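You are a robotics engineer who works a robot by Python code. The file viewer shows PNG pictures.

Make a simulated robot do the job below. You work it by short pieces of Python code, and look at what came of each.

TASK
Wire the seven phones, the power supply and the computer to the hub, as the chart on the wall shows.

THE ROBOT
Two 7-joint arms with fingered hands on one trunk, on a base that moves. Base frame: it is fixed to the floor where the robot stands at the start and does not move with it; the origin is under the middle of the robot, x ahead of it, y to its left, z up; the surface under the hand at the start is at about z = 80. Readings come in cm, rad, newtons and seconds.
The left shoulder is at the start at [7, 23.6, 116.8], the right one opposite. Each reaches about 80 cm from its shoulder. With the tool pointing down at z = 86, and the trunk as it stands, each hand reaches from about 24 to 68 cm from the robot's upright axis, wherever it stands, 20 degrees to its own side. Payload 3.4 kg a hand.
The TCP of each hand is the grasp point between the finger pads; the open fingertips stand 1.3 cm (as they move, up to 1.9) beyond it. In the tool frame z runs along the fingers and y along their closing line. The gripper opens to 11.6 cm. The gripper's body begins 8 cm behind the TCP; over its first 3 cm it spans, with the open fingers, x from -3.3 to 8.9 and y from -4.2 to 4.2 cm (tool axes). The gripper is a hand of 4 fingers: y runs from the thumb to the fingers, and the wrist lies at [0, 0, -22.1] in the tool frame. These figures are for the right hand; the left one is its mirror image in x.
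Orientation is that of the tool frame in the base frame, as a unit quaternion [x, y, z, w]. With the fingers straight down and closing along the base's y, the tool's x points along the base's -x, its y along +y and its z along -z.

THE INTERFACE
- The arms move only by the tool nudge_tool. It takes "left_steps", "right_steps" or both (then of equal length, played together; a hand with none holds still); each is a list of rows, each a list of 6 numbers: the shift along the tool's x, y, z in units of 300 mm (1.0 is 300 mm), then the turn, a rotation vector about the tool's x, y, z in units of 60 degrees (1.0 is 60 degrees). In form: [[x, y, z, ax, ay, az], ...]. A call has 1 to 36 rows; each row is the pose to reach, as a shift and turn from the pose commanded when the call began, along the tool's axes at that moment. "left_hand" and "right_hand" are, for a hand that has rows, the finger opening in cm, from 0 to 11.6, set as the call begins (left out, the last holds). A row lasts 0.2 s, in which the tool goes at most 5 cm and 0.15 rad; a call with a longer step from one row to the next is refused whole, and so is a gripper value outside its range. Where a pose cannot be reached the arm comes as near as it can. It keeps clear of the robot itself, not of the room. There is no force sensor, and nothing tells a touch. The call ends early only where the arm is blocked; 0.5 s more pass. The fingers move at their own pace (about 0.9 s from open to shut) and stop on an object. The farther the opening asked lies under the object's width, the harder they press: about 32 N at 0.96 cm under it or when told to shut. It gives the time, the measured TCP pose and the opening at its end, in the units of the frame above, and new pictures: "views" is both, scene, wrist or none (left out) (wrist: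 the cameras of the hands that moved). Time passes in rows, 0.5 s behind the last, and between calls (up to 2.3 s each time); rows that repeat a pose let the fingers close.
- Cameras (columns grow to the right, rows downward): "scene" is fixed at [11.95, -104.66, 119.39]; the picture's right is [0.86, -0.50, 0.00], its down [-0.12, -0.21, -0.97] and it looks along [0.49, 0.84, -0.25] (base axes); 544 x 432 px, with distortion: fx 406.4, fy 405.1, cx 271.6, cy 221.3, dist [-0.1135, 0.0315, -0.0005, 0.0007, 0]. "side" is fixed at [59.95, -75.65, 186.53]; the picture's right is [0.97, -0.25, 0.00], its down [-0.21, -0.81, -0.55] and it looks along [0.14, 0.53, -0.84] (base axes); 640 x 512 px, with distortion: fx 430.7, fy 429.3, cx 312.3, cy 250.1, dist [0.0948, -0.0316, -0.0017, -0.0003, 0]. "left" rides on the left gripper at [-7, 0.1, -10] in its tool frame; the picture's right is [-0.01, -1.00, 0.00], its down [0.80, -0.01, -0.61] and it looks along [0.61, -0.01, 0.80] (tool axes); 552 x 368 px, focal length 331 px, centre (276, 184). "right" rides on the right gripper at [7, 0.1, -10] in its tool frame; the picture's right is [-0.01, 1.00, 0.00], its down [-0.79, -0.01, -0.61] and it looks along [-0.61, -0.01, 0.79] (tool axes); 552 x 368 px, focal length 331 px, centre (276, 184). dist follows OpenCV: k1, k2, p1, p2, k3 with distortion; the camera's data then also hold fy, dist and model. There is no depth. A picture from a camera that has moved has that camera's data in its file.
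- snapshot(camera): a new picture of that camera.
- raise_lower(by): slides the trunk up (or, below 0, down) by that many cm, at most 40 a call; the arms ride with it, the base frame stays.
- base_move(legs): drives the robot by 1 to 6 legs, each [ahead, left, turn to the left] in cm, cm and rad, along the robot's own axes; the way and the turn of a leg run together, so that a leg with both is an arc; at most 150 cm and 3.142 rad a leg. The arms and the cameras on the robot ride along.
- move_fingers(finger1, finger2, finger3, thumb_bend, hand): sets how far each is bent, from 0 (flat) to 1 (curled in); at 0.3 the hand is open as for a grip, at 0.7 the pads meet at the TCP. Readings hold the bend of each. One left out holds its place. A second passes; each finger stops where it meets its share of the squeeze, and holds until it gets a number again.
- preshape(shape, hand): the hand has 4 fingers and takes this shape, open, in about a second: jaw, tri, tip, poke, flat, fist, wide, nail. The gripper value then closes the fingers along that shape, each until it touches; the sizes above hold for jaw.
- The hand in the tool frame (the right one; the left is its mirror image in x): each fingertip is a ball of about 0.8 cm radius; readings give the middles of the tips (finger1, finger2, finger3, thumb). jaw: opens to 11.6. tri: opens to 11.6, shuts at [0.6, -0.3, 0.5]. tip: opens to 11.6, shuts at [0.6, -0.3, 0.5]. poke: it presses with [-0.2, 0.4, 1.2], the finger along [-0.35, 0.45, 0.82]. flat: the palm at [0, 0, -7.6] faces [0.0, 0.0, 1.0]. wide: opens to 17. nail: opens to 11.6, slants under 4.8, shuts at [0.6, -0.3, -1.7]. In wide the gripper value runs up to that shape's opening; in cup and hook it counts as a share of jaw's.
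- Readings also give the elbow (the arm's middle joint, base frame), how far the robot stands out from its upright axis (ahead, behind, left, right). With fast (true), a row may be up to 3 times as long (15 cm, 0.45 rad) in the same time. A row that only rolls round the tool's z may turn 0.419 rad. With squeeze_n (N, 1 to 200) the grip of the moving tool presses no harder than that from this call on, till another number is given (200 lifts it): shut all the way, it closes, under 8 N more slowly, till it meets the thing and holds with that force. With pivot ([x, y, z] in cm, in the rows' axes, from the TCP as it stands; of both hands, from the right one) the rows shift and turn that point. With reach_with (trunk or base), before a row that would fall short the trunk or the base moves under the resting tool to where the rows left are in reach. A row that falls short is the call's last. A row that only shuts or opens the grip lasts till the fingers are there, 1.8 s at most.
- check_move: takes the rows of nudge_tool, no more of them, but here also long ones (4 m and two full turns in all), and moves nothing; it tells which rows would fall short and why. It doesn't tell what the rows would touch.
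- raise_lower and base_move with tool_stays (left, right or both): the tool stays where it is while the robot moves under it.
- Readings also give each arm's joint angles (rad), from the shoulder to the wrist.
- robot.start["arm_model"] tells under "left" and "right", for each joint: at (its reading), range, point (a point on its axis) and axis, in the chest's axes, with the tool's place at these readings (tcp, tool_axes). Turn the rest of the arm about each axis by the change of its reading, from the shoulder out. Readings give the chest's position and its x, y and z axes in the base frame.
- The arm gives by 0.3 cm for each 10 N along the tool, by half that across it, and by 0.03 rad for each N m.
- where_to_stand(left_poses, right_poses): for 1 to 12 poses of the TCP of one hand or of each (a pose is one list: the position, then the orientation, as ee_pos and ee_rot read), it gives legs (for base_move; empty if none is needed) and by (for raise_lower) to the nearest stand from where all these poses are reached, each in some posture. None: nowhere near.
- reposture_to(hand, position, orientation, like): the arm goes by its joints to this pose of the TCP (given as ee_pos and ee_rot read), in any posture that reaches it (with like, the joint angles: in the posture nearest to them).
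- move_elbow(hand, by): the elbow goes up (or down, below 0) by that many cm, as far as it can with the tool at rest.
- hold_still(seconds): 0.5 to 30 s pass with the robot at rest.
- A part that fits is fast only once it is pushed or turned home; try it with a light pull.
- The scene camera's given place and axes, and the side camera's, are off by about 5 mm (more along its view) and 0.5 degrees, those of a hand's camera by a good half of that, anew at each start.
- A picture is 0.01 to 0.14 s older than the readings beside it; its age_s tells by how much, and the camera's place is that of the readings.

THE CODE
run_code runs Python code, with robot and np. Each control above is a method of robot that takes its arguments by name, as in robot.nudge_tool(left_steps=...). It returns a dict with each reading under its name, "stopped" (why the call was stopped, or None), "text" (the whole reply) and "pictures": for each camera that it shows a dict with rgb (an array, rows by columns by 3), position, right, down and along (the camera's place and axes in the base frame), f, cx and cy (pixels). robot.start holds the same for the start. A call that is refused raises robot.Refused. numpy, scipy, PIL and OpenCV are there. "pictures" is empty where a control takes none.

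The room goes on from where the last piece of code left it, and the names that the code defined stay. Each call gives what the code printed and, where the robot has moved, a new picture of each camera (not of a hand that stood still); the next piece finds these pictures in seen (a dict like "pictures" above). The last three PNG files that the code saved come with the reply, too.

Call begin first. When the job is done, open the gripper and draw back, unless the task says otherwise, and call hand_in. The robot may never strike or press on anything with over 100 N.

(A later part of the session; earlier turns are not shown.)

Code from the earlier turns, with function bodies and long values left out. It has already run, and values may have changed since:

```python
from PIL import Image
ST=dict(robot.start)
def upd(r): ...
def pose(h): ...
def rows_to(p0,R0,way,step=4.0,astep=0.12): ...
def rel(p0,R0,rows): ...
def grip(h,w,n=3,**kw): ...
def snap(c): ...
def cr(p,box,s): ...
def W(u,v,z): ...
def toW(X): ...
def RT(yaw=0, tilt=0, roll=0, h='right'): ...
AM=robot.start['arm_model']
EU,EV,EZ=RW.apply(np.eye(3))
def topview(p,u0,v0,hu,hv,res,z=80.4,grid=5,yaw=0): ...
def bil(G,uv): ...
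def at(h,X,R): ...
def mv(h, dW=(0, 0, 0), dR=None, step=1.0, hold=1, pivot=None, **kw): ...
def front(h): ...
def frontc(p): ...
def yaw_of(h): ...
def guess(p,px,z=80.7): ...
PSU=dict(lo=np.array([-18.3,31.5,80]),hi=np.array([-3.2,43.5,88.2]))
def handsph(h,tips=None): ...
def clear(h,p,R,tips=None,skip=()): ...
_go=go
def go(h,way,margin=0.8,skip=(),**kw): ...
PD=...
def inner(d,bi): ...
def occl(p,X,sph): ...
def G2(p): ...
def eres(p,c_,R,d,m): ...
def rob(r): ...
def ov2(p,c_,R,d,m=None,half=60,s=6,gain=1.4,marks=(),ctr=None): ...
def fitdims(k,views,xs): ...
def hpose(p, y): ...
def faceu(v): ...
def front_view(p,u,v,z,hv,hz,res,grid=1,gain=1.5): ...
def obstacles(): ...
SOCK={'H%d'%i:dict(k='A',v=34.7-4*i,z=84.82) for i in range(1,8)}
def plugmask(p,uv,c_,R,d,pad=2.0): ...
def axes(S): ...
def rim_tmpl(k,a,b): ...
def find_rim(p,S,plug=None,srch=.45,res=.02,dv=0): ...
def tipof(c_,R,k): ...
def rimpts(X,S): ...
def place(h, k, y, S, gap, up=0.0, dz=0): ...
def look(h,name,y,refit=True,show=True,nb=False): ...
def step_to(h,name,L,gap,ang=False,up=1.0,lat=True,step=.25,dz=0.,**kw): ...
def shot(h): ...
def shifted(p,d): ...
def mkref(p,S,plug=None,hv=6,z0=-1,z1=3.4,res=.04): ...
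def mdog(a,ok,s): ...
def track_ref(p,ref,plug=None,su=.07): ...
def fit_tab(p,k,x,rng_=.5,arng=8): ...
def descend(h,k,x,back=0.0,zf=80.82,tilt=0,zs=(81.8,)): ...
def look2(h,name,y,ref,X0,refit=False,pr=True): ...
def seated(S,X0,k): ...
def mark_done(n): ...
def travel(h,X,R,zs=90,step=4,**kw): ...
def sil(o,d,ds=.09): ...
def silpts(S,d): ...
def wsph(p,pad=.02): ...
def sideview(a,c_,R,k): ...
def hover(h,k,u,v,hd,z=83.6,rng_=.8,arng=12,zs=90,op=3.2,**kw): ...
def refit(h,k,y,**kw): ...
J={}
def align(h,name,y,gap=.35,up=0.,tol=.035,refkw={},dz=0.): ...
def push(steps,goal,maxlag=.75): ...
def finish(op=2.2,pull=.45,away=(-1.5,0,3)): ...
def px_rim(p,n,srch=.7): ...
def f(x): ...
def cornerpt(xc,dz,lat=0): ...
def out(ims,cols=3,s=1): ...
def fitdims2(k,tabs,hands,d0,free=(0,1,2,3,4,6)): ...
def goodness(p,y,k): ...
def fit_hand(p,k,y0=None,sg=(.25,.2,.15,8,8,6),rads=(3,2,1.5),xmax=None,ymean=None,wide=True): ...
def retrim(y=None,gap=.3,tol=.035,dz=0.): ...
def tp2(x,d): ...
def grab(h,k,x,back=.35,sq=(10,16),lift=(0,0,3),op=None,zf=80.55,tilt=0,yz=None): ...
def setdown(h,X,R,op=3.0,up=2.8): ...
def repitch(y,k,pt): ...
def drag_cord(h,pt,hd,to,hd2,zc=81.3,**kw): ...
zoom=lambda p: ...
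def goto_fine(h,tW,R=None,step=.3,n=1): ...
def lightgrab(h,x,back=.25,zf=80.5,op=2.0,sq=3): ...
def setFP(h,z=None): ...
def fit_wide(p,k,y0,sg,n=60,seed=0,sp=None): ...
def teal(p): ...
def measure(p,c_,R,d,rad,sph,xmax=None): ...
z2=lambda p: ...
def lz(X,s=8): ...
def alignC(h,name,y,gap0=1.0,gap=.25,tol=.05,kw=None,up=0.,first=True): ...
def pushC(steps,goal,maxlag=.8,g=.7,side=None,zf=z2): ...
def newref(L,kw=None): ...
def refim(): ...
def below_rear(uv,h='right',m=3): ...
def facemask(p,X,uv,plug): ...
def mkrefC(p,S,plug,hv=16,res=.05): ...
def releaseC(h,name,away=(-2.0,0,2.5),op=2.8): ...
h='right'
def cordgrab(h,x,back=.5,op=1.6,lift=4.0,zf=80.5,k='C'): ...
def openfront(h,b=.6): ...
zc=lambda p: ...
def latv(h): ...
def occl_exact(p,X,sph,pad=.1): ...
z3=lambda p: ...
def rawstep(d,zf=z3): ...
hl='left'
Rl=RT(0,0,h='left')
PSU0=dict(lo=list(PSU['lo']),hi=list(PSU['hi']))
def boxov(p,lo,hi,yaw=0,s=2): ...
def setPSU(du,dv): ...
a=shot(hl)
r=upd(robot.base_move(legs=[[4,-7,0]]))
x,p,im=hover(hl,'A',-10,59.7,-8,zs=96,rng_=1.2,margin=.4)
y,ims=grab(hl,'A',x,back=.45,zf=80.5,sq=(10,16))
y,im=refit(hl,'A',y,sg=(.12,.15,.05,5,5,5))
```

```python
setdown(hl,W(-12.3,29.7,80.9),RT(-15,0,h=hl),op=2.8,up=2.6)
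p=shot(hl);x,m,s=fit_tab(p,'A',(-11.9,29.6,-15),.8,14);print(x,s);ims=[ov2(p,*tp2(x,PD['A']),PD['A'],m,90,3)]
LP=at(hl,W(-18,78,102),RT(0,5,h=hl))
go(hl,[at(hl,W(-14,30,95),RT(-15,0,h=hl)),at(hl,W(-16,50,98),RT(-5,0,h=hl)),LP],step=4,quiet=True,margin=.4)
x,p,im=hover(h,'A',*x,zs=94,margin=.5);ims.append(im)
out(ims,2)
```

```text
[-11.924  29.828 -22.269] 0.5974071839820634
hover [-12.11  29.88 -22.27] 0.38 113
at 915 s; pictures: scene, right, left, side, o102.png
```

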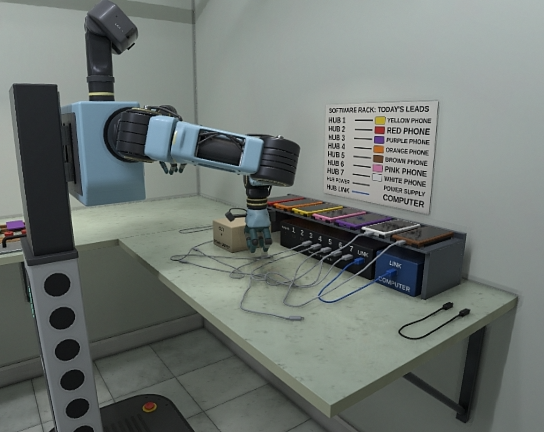

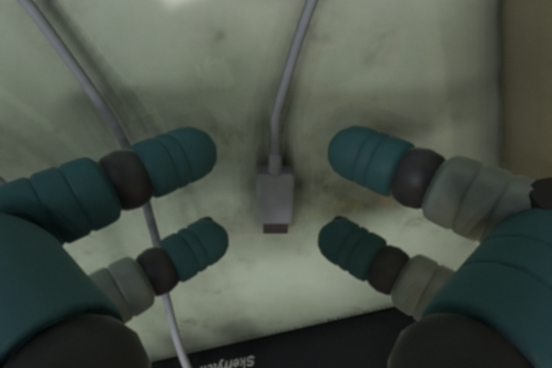

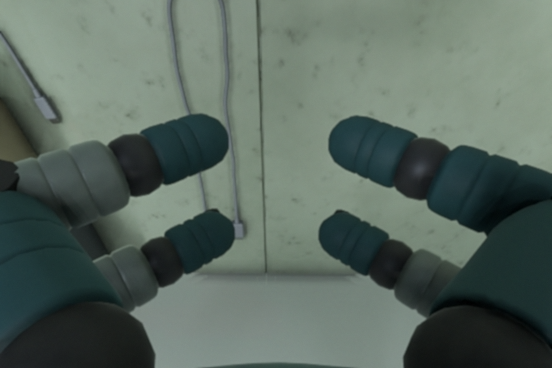

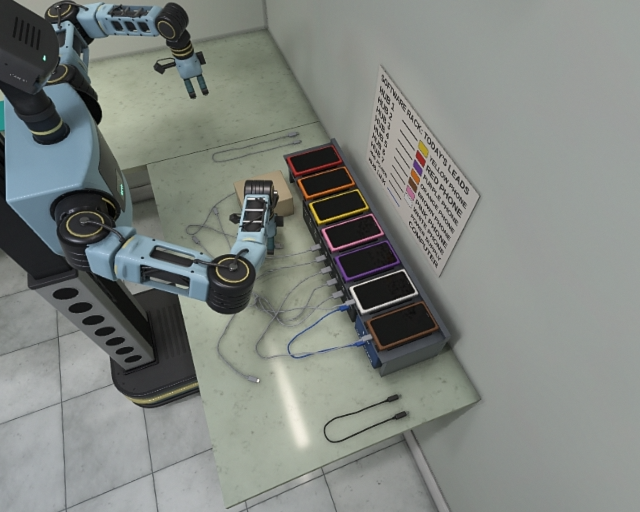

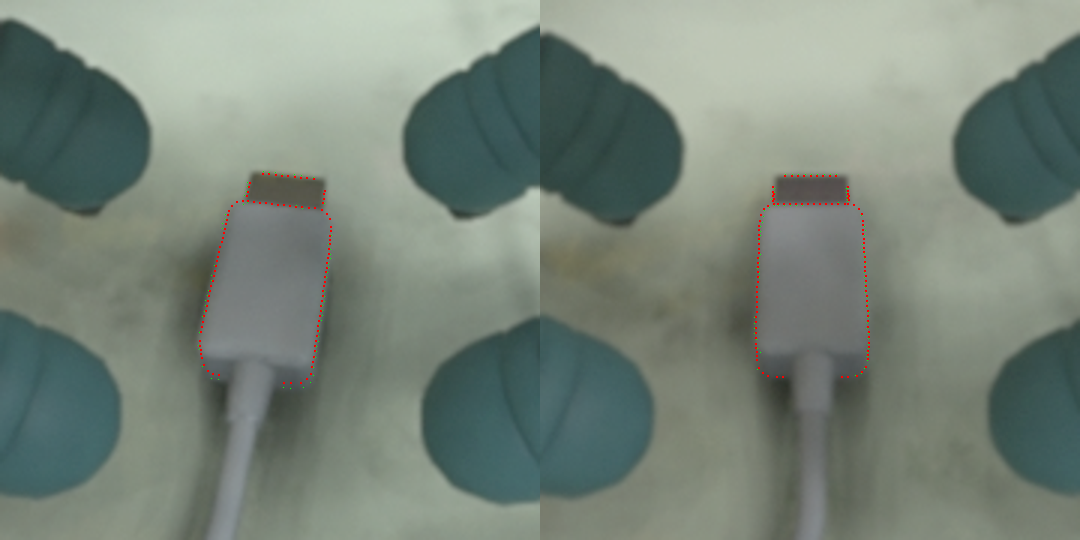

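```python
y,ims=grab(h,'A',x,back=.5,zf=80.5,sq=(10,16),lift=(0,0,3.5))
go(h,[at(h,W(-12,27.2,85.5),RT(0,0))],step=2,hold=1,quiet=True)
y,im=refit(h,'A',y,sg=(.12,.15,.05,3,5,5));ims=[im]
if y[0]>.4:
    ims+=align(h,'H2',y,up=1.5,tol=.05)
    J['pushing']=False;L=J['L']
    if np.abs(L['off'][1:]).max()<.08: ims+=push([.35,.3,.3,.25,.25,.2],goal=.9)
out(ims,5,.8)
```

```text
plug [-12.1   29.87 -22.32] 0.39 111 move [-0.01  0.08 -1.71] 0.1
 plug [-11.94  29.88 -22.22] 0.7 110 move [ 0.07 -0.15 -1.48] 0.2
 closed [ 0.59 -0.09 -0.32  0.55 -0.12 -1.36] 0.42 80.79 80.71 [[1.84, 0.83, -1.78], [-1.89, 1.32, -1.86], [-1.91, -1.35, -1.8], [1.88, -0.49, -1.8]]
 held [ 0.63 -0.07 -0.32  2.64  1.65 -1.15] 0.24 [[1.92, 0.66, -1.81], [-1.93, 1.26, -1.77], [-1.91, -1.35, -1.8], [1.86, -0.55, -1.8]]
 fit [ 0.61 -0.07 -0.32  1.58  1.39 -1.12] rms 0.33 79
H2 tip-socket [-1.589 -0.067  0.005] ang [-0.5 -1.4  0. ] rim [0.87 1.  ] [-0.011 -0.108] y [ 0.61 -0.07 -0.32  1.58  1.39 -1.12]
H2 off [-0.73  0.04  0.01] ang [-0.  -1.6  0. ] trk 0.99 [-0.04 -0.21 -0.04] y 
H2 off [-0.4  -0.04  0.  ] ang [-0.  -1.7 -0.2] trk 0.99 [ 0.01  0.05 -0.16] y 
H2 off [-0.18 -0.04  0.06] ang [-0.1 -1.7 -0.1] trk 0.98 [-0.01 -0.02  0.02] y 
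H2 off [0.21 0.02 0.  ] ang [-0.  -1.7 -0. ] trk 0.99 [-0.07 -0.14 -0.12] y 
H2 off [0.3  0.02 0.09] ang [-0.1 -1.8 -0.1] trk 0.99 [ 0.   -0.13 -0.15] y 
H2 off [0.5  0.02 0.03] ang [-0.  -1.9  0.1] trk 0.99 [-0.08 -0.08 -0.03] y 
H2 off [0.78 0.03 0.07] ang [-0.1 -1.8 -0. ] trk 0.99 [-0.02 -0.04  0.  ] y 
H2 off [0.87 0.05 0.05] ang [-0.  -1.8 -0.1] trk 0.99 [-0.03 -0.05 -0.02] y 
 lag 0.38 [[1.92, 0.66, -1.81], [-1.93, 1.26, -1.77], [-1.91, -1.35, -1.8], [1.86, -0.55, -1.8]]
at 933 s; pictures: scene, right, side, o103.png
```

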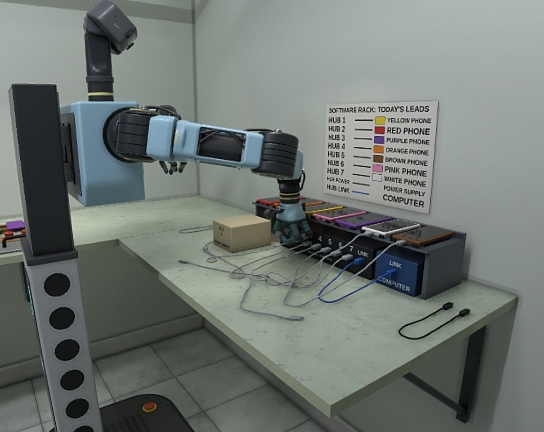

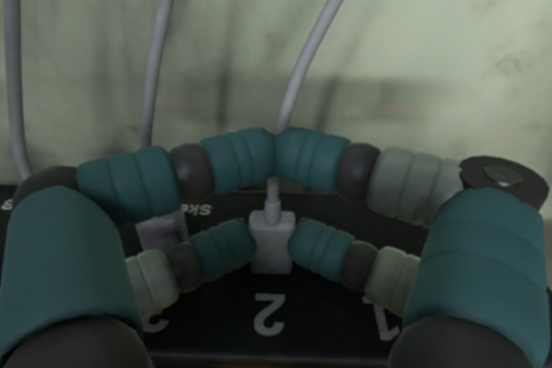

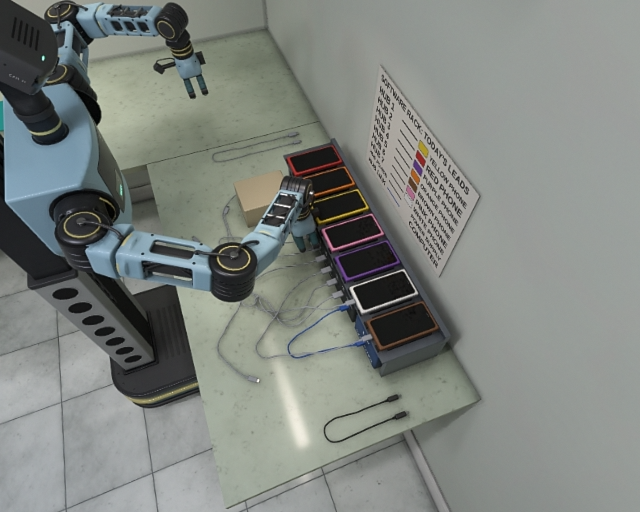

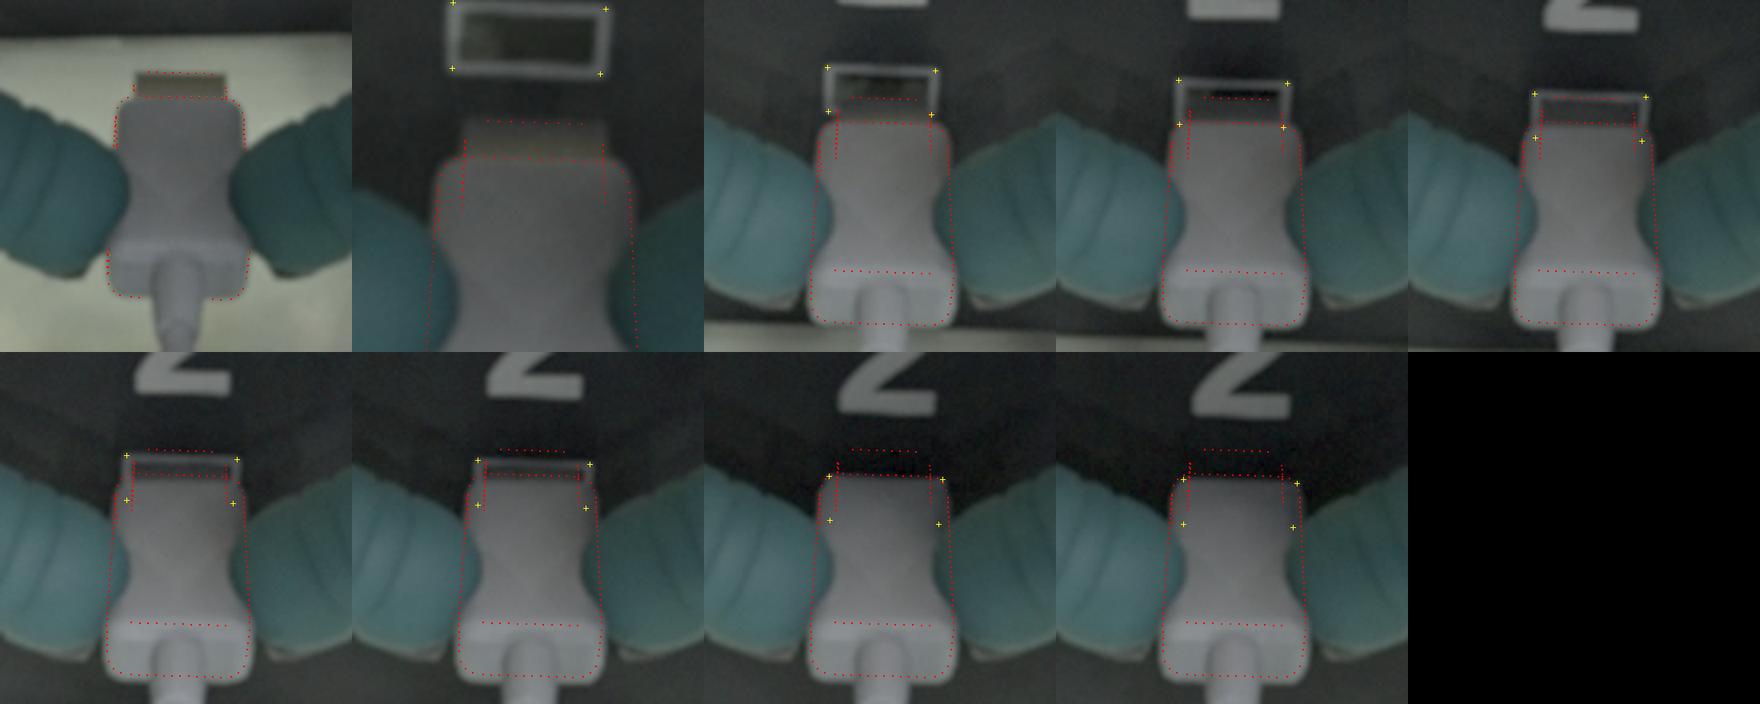

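```python
ims=finish(op=2.1)
go(h,[at(h,W(-10,26,96),RT(0,0)),at(h,W(-22,4,108),RT(10,0))],step=4,hold=0,quiet=True,hand=3.2)
r=upd(robot.raise_lower(by=-6));print(ST['chest position'],front(h),front(hl))
t=at(hl,W(7.5,73,80.5),RT(0,0,h=hl));print(robot.check_move(left_steps=rel(*pose(hl),rows_to(*pose(hl),[(t[0]+9*EZ,t[1]),t],12,.5)))['text'][:300])
a=shot(hl);s1=snap('side')
out(ims,1);Image.fromarray(topview(s1,-15,45,28,38,.06,z=80.2)).save('top.png')
```

```text
[21.35, 3.69, 111.12] [-22.035   3.784 101.932] [-17.912  78.098  96.061]
every row is in reach
left fingertips at the last pose, as now bent (base frame): [[78.9, 37.5, 80.4], [82.7, 37.8, 80.5], [82.2, 42.3, 80.4], [78.5, 41.9, 80.4]]
at 943 s; pictures: scene, right, left, side, o104.png, top.png
```

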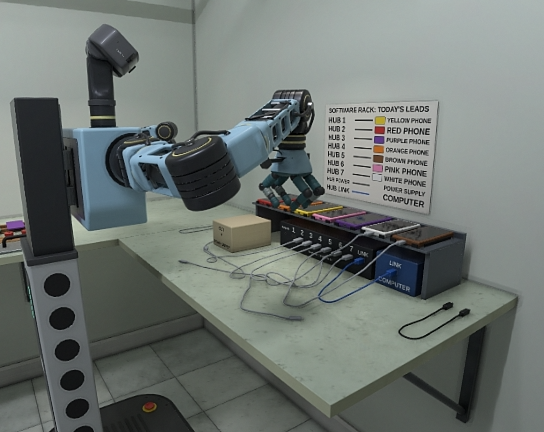

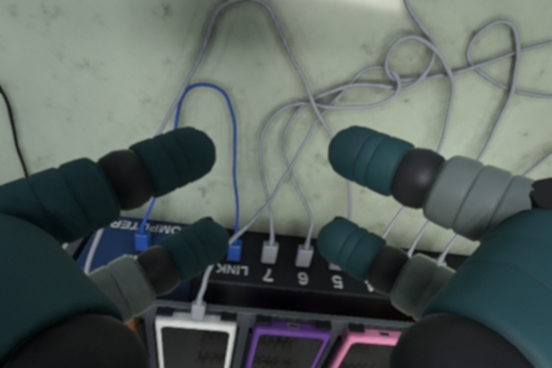

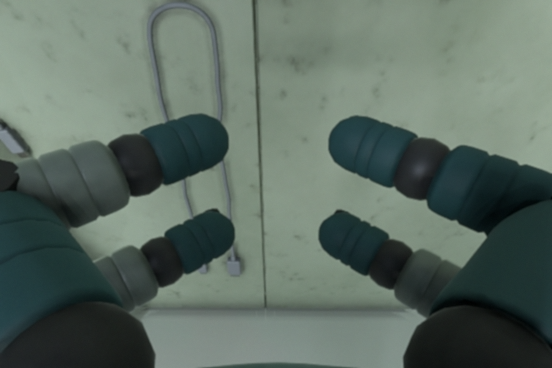

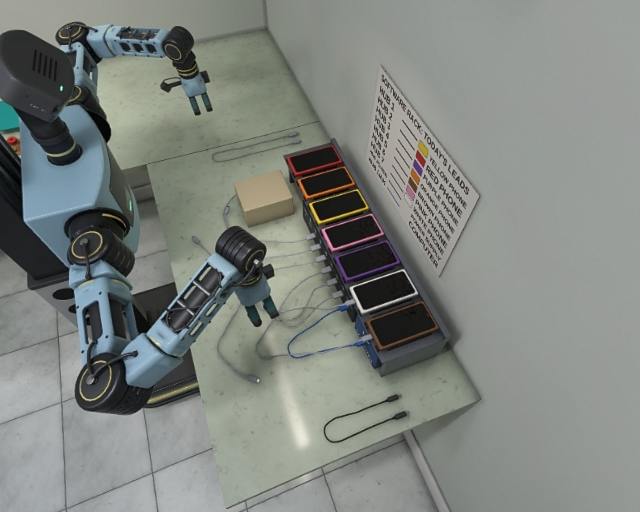

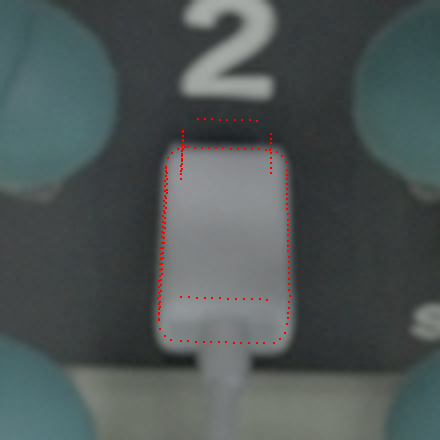

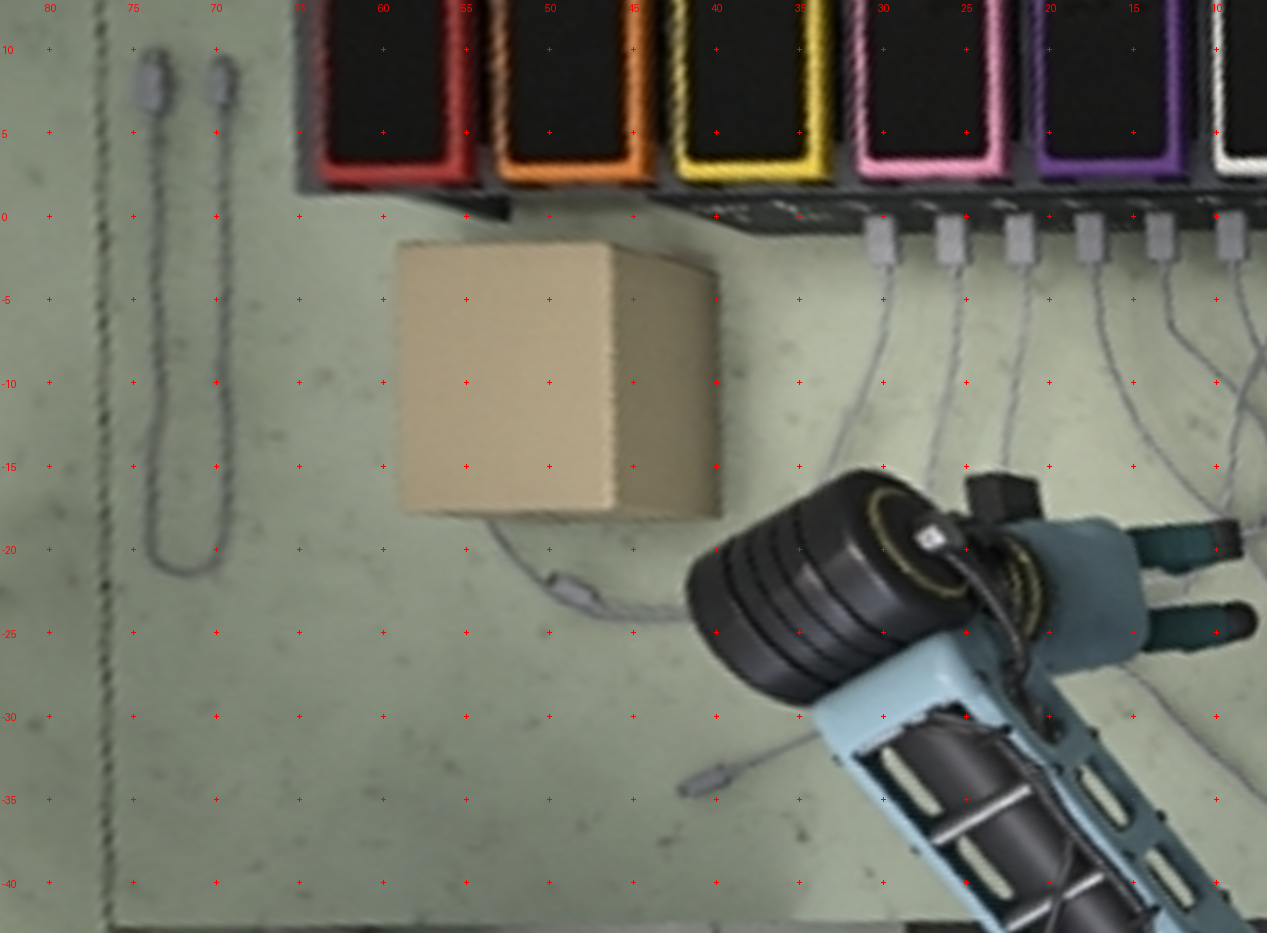

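```python
grip(hl,9,2)
go(hl,[at(hl,W(-22,56,97),RT(-25,-5,h=hl))],step=4,hold=2,quiet=True)
a=shot(hl);Image.fromarray(topview(a,-17,52,20,24,.04,z=80.3)).save('top.png')
```

```text
at 947 s; pictures: scene, left, side, top.png
```

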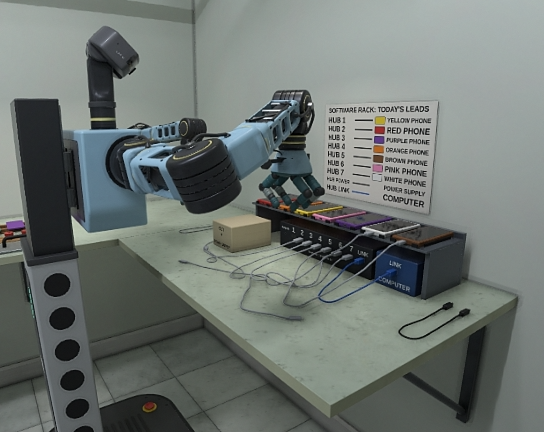

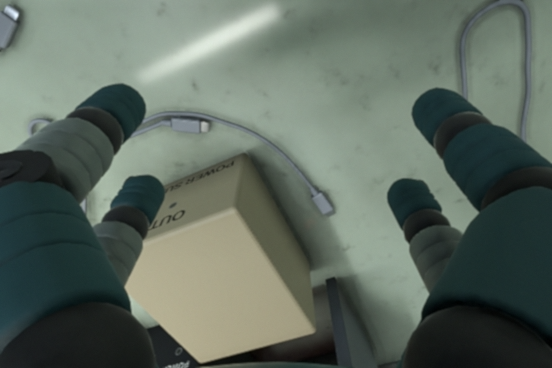

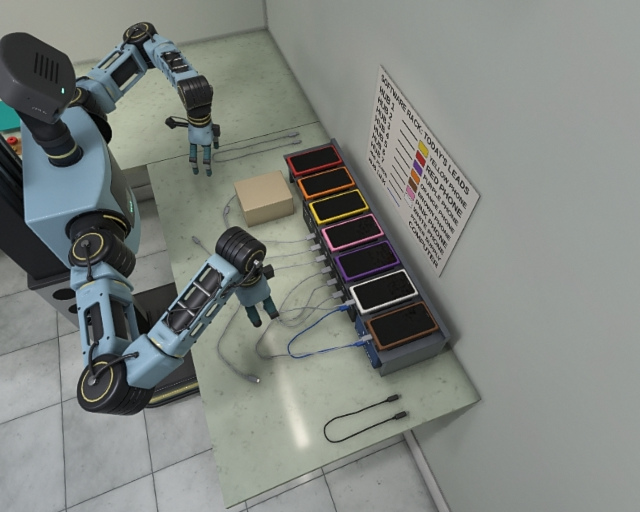

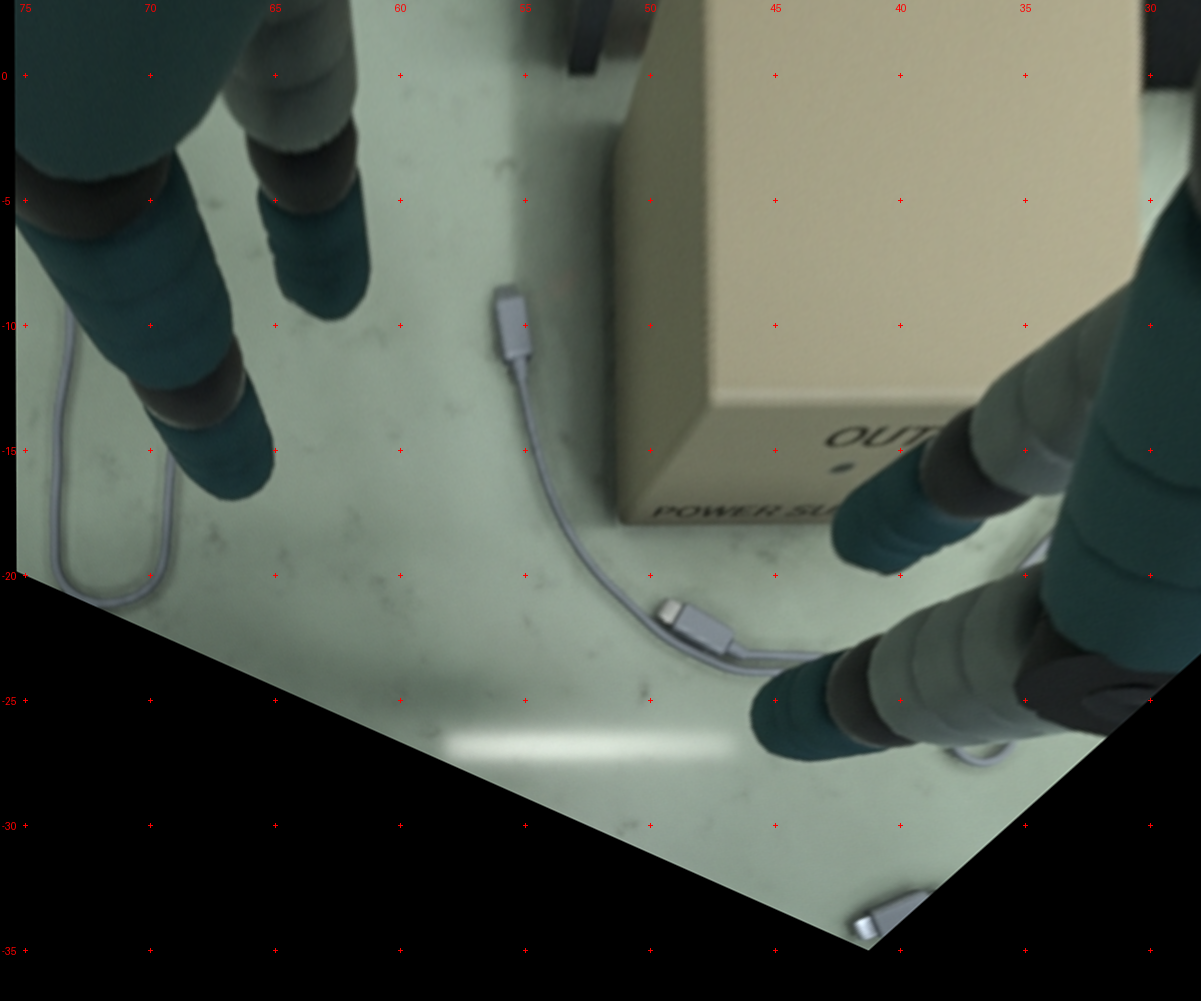

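```python
grip(hl,2.4,2)
go(hl,[at(hl,W(-15,68,96),RT(0,0,h=hl)),at(hl,W(7,69.5,88),RT(0,0,h=hl))],step=4,quiet=True)
x,p,im=hover(hl,'C',8,69.5,0,zs=88,op=2.4,rng_=1.2)
print(ST['left_joint angles'])
out([im],1)
```

```text
hover [ 7.98 69.15 -0.25] 0.37 128
[1.445, 0.44, -1.55, 0.749, 1.515, -1.459, -1.264]
at 953 s; pictures: scene, left, side, o105.png
```

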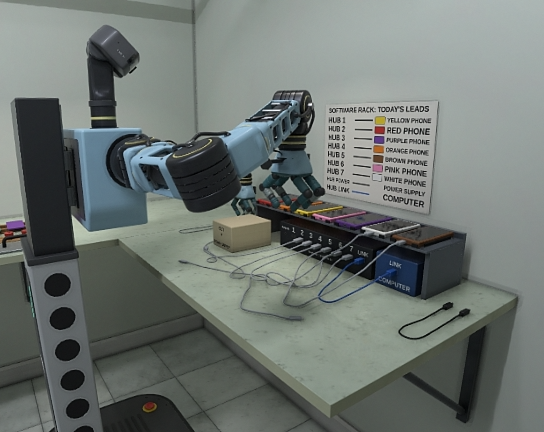

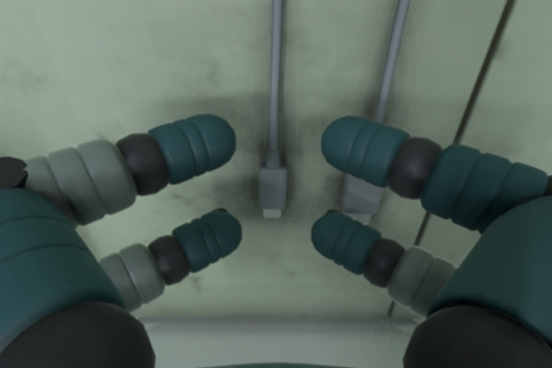

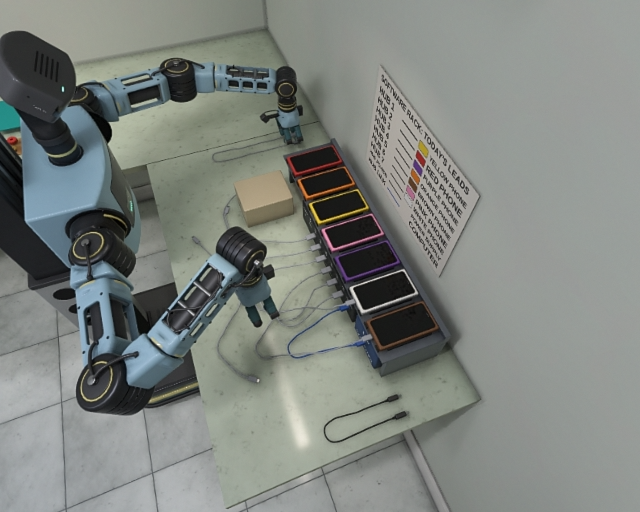

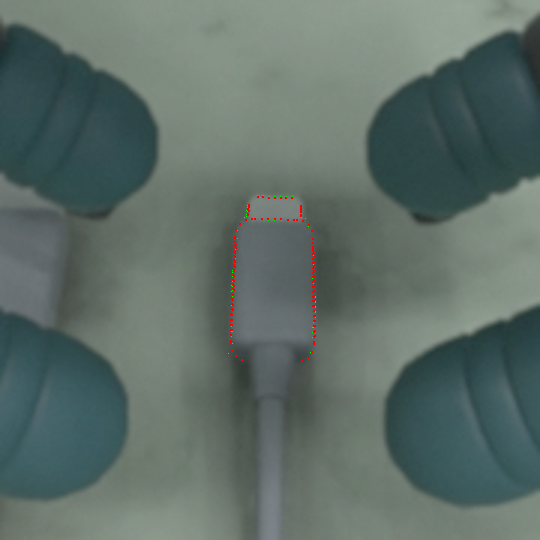

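```python
ims=cordgrab(hl,x)
R_=lambda a,t=0:RT(a,t,h=hl)
go(hl,[at(hl,W(4,68,91),R_(0)),at(hl,W(-15,66,94),R_(-10)),at(hl,W(-33,67,91),R_(-45)),at(hl,W(-34,63,85),R_(-60)),at(hl,W(-33,61.3,83),R_(-60))],step=3,hold=0,quiet=True)
ims.append(cr(shot(hl),(206,90,346,260),2.6))
go(hl,[at(hl,W(-31.5,58.7,82.2),R_(-60)),at(hl,W(-32,59.5,81.3),R_(-60))],step=1,hold=0,quiet=True,skip=('table',))
ims.append(cr(shot(hl),(206,90,346,260),2.6))
grip(hl,3.2,4,squeeze_n=32);mv(hl,(0,0,4),step=1.5,hold=1)
ims.append(cr(shot(hl),(206,90,346,260),2.6))
out(ims,6)
```

```text
plug [ 7.98 69.16 -0.4 ] 0.31 128 move [ 0.1  -0.19 -1.68] 0.4
 plug [ 7.96 69.17 -0.33] 0.42 101 move [-0.01  0.08 -1.43] 0.4
[[-1.89, 0.75, -1.71], [1.93, 1.12, -1.87], [1.86, -1.09, -1.93], [-1.91, -0.52, -1.69]]
[[-1.89, 0.75, -1.71], [1.89, 1.01, -1.95], [1.9, -0.87, -1.9], [-1.91, -0.52, -1.69]]
at 966 s; pictures: scene, left, side, o106.png
```

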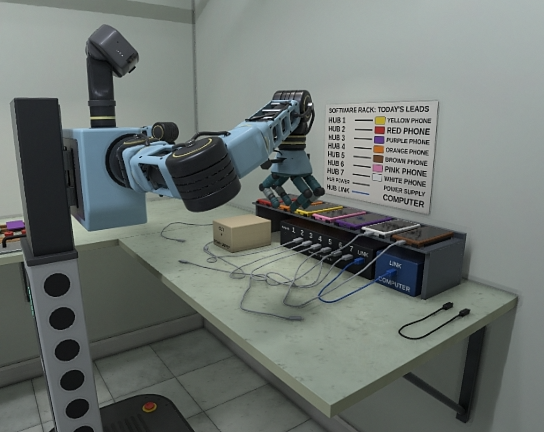

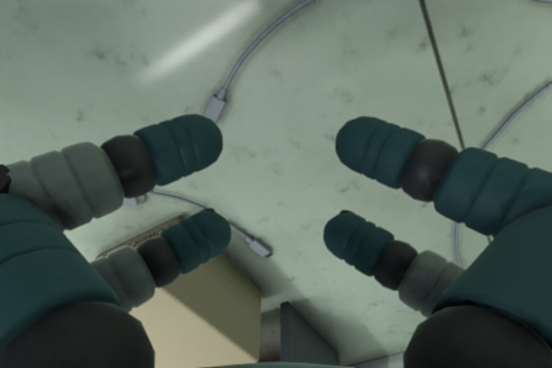

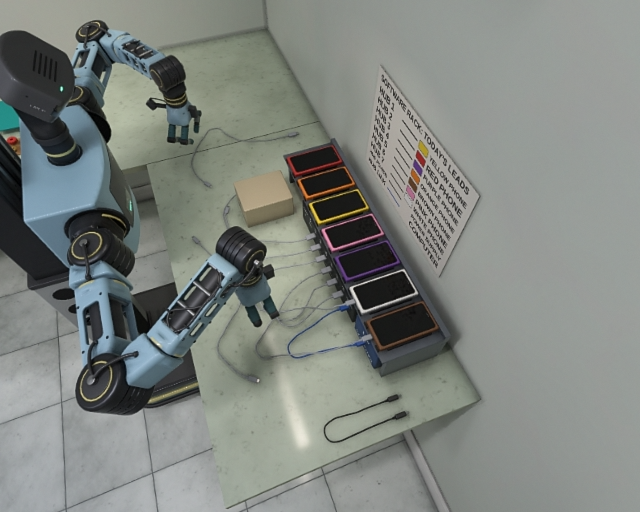

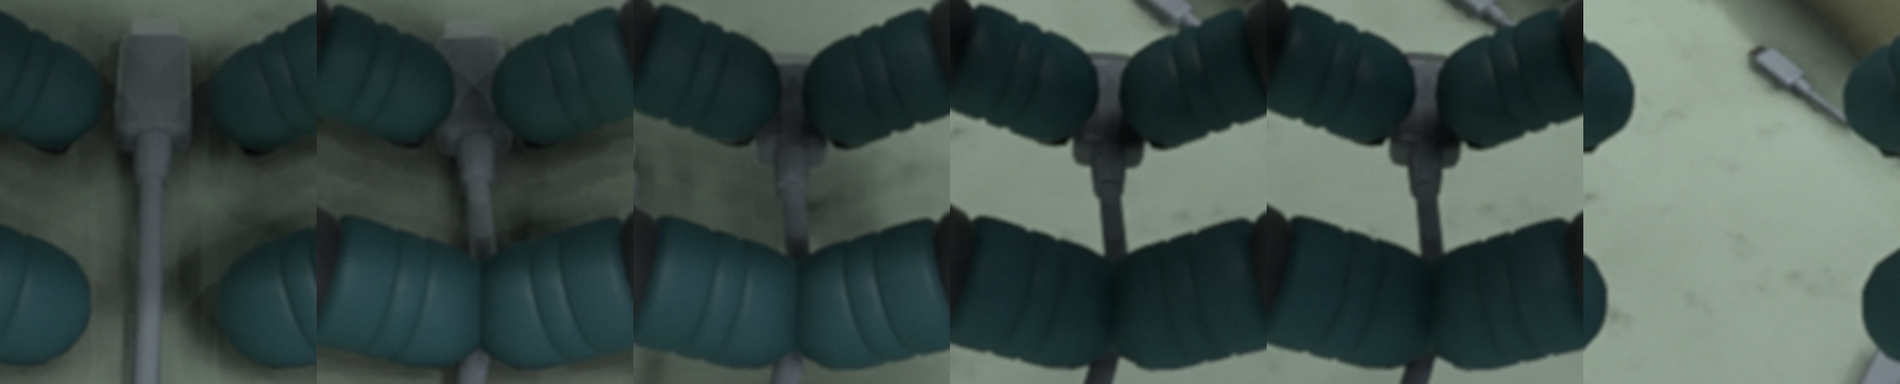

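```python
print(front(hl),ST['left_joint angles'],AM['left']['range'])
_go1=globals().get('_go1',_go)
def _go(h,way,**kw):
    r=_go1(h,way,**kw)
    if kw.get('check'): return r
    w=way if isinstance(way,tuple) else way[-1];p,R=pose(h);e=np.linalg.norm(p-w[0])
    if e>1.2 or (R.inv()*w[1]).magnitude()>.08: raise RuntimeError('fell short by %.1f: %s'%(e,r['text'][:300]))
    return r
go(hl,[at(hl,W(-15,70,96),R_(-10)),at(hl,W(6,73,88),R_(0))],step=4,quiet=True)
x,p,im=hover(hl,'A',8,73.2,0,zs=88,rng_=1.2)
out([im],1)
```

```text
[-25.021  66.035  95.689] [1.602, 1.37, -1.374, 2.489, 1.759, -1.709, -0.977] [[-1.15192, 2.96706], [-0.40143, 2.56563], [-2.56563, 2.56563], [0.03491, 2.51327], [-2.86234, 2.86234], [-2.00713, 2.00713], [-3.00197, 3.00197]]
hover [ 7.7  73.16 -0.61] 0.62 140
at 969 s; pictures: scene, left, side, o107.png
```

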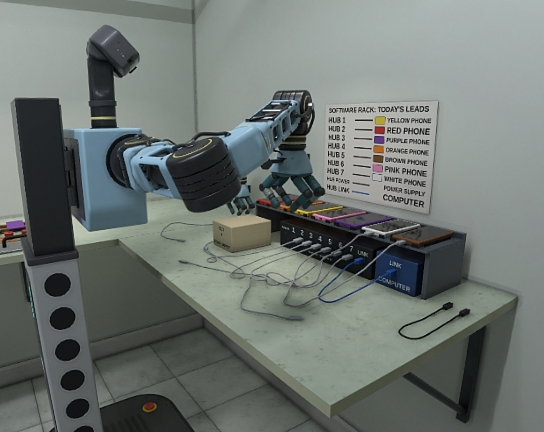

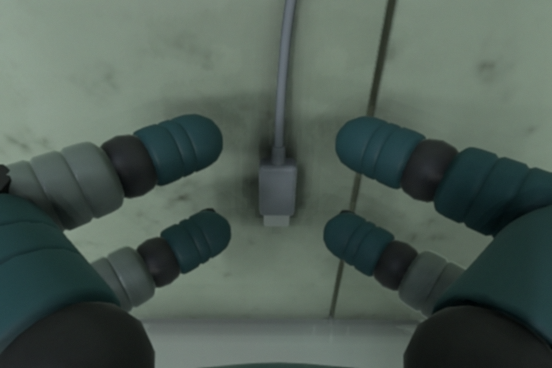

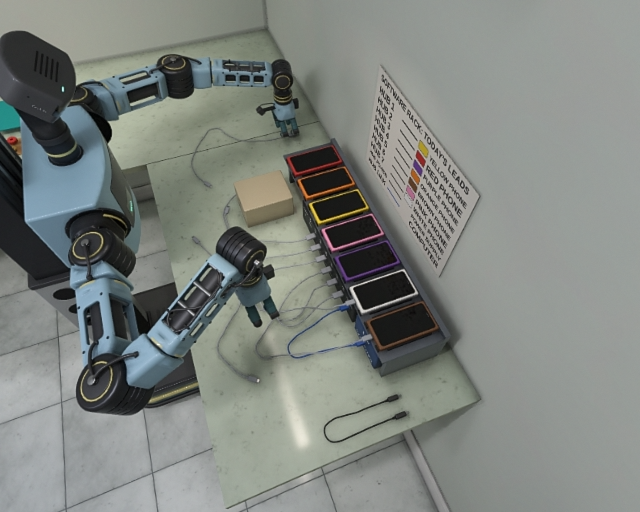

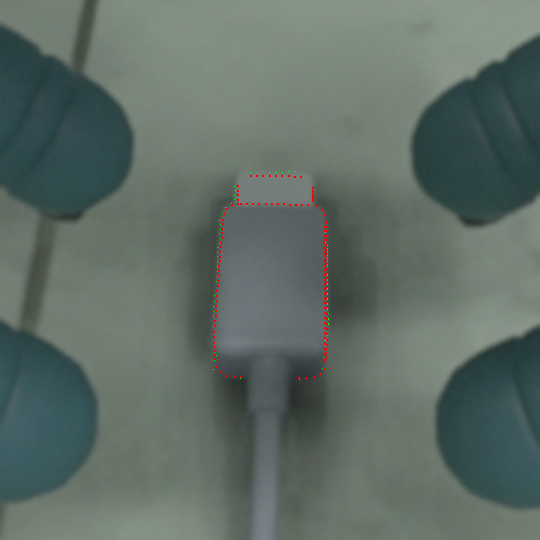

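```python
y,ims=grab(hl,'A',x,back=.6,zf=80.5,sq=(10,16))
go(hl,[at(hl,W(4,72,89),R_(0)),at(hl,W(-12,66,89),R_(-20))],step=3,hold=0,quiet=True)
r=upd(robot.raise_lower(by=6));print(front(hl))
r=upd(robot.base_move(legs=[[0,-13,0]]));print(r['stopped'],toW(np.r_[ST['robot x, y, heading'][:2],0]),ST['robot x, y, heading'],front(hl))
y,im=refit(hl,'A',y,sg=(.12,.15,.05,5,5,5));ims.append(im)
way=[at(hl,W(-20,46,94),R_(-45)),at(hl,W(-24,37,91),R_(-45)),at(hl,W(-20,31,87),R_(-25)),at(hl,W(-12,30.7,86),R_(0)),place(hl,'A',y,SOCK['H1'],1.5,1.5),place(hl,'A',y,SOCK['H1'],-1.5,1.5)]
print(robot.check_move(left_steps=rel(*pose(hl),rows_to(*pose(hl),way,12,.5)))['text'][:400])
out(ims,3)
```

```text
plug [ 7.71 73.14 -0.86] 0.56 139 move [-0.06 -0.02 -1.84] 0.9
 plug [ 7.66 73.14 -0.48] 0.67 109 move [-0.19 -0.05 -1.42] 0.2
 closed [ 0.76 -0.01 -0.45 -3.73 -2.05  2.03] 0.42 80.77 80.9 [[-1.91, 0.62, -1.73], [1.91, 1.35, -1.75], [1.86, -1.51, -1.77], [-1.9, -0.71, -1.68]]
 held [ 0.61  0.08 -0.55 -0.43  3.21  0.38] 0.49 [[-1.88, 0.56, -1.68], [1.87, 0.96, -1.99], [1.92, -1.32, -1.79], [-1.89, -0.56, -1.71]]
[-12.007  65.66   94.944]
None [-57.116  29.861   0.   ] [22.53, -9.31, 0.108] [-11.914  52.268  94.877]
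 fit [ 0.57  0.1  -0.55 -5.33  5.39  1.25] rms 0.43 36
every row is in reach
left fingertips at the last pose, as now bent (base frame): [[73.3, -3.7, 84.9], [77.0, -3.8, 85.5], [76.8, -1.6, 85.6], [73.1, -2.5, 85.0]]
at 983 s; pictures: scene, right, left, side, o108.png
```

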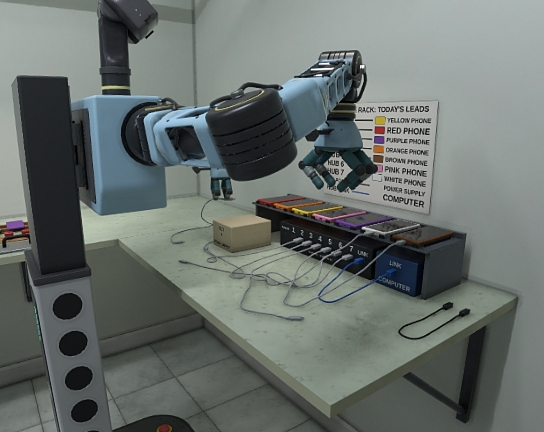

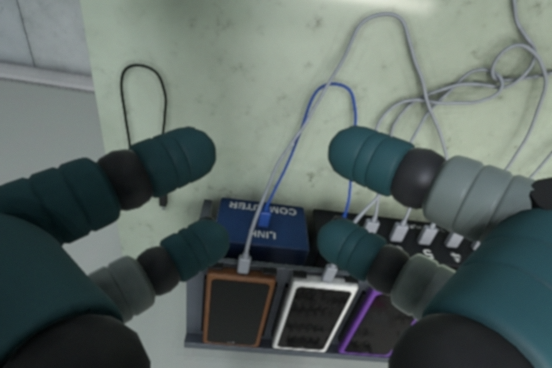

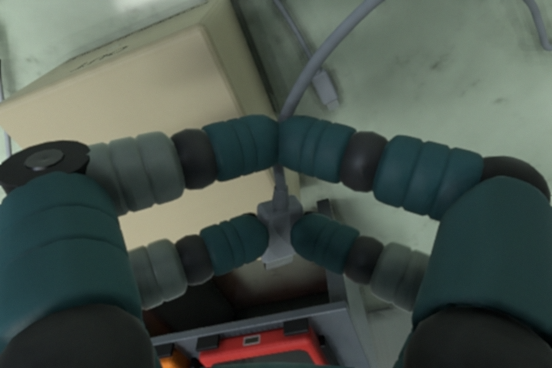

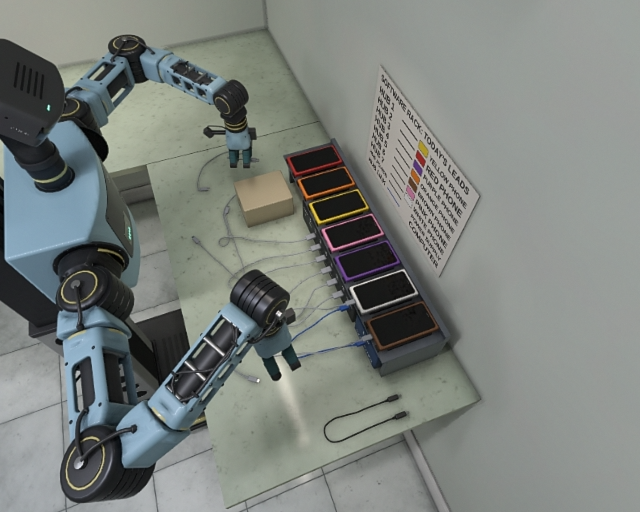

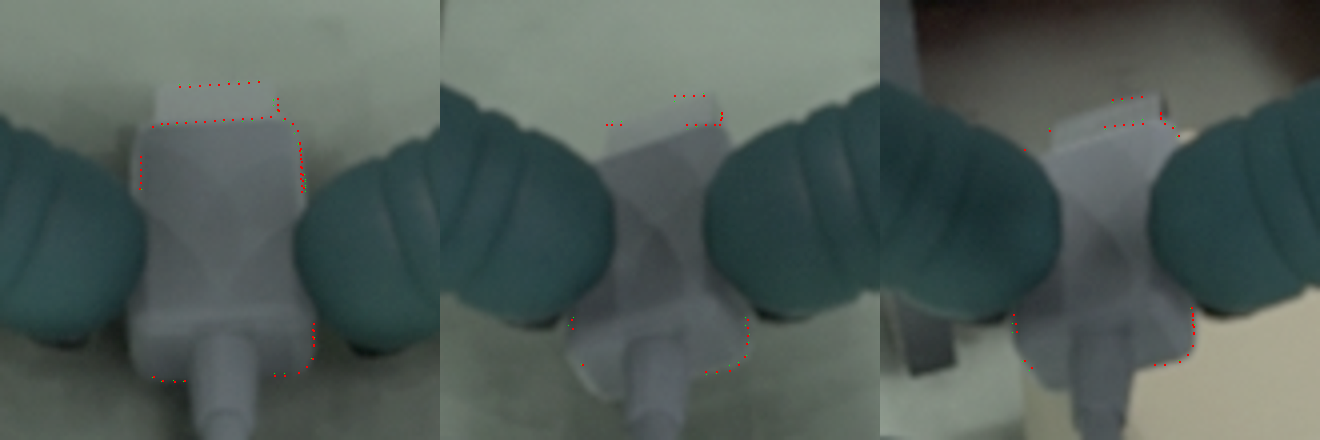

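```python
go(hl,[at(hl,W(-13,64,94),R_(-30)),at(hl,W(-13,64,84),R_(-35))],step=3,hold=0,quiet=True)
setdown(hl,W(-12.3,63.5,81.1),R_(-35),op=2.8,up=2.6)
p=shot(hl);x,m,s=fit_tab(p,'A',(-11.9,63.2,-35),.8,16);print(x,s);ims=[ov2(p,*tp2(x,PD['A']),PD['A'],m,90,3)]
out(ims,1)
```

```text
[-11.931  62.888 -17.588] 0.5051532832525607
at 989 s; pictures: scene, left, side, o109.png
```

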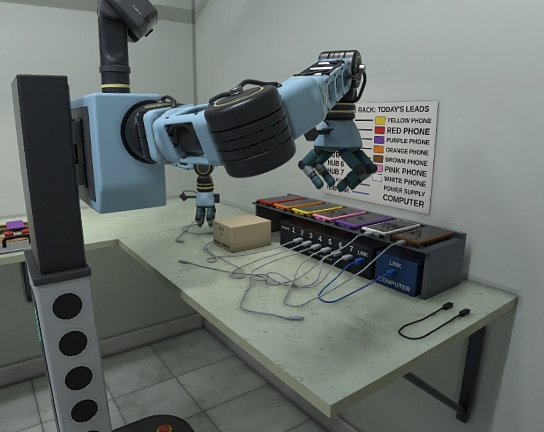

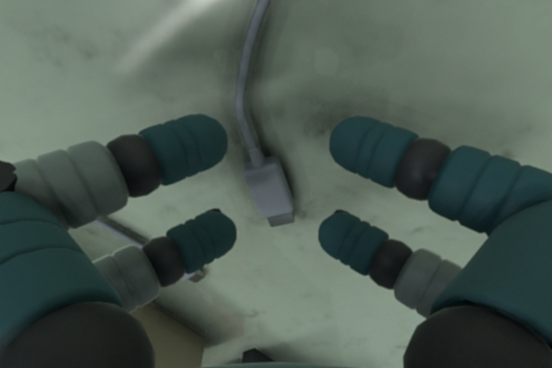

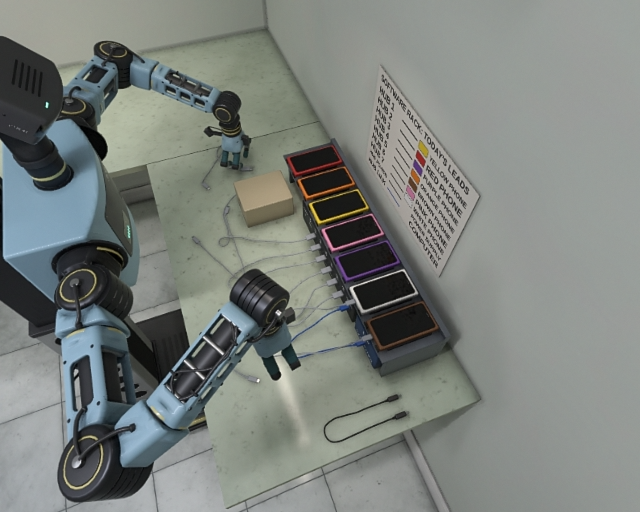

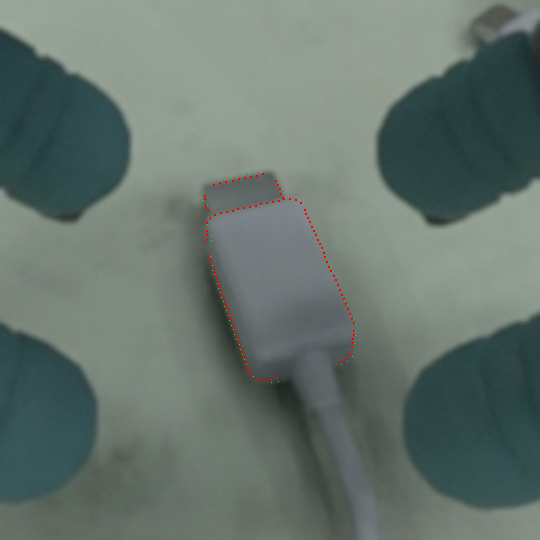

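```python
y,ims=grab(hl,'A',x,back=.55,zf=80.45,sq=(10,16))
out(ims,2)
```

```text
plug [-11.93  62.89 -17.77] 0.51 104 move [-0.13 -0.55 -2.02] 17.1
 plug [-11.99  62.94 -17.34] 0.47 107 move [ 0.1  -0.07 -1.36] 0.7
 closed [ 0.61  0.06 -0.31  0.62 -1.94  1.5 ] 0.44 80.86 80.7 [[-1.94, 0.78, -1.82], [1.92, 1.36, -1.8], [1.96, -1.49, -1.76], [-1.97, -0.64, -1.76]]
 held [ 0.62  0.03 -0.26  2.85 -0.03  2.05] 0.35 [[-1.99, 0.71, -1.74], [1.98, 1.32, -1.81], [1.91, -1.43, -1.86], [-1.94, -0.53, -1.81]]
at 998 s; pictures: scene, left, side, o110.png
```

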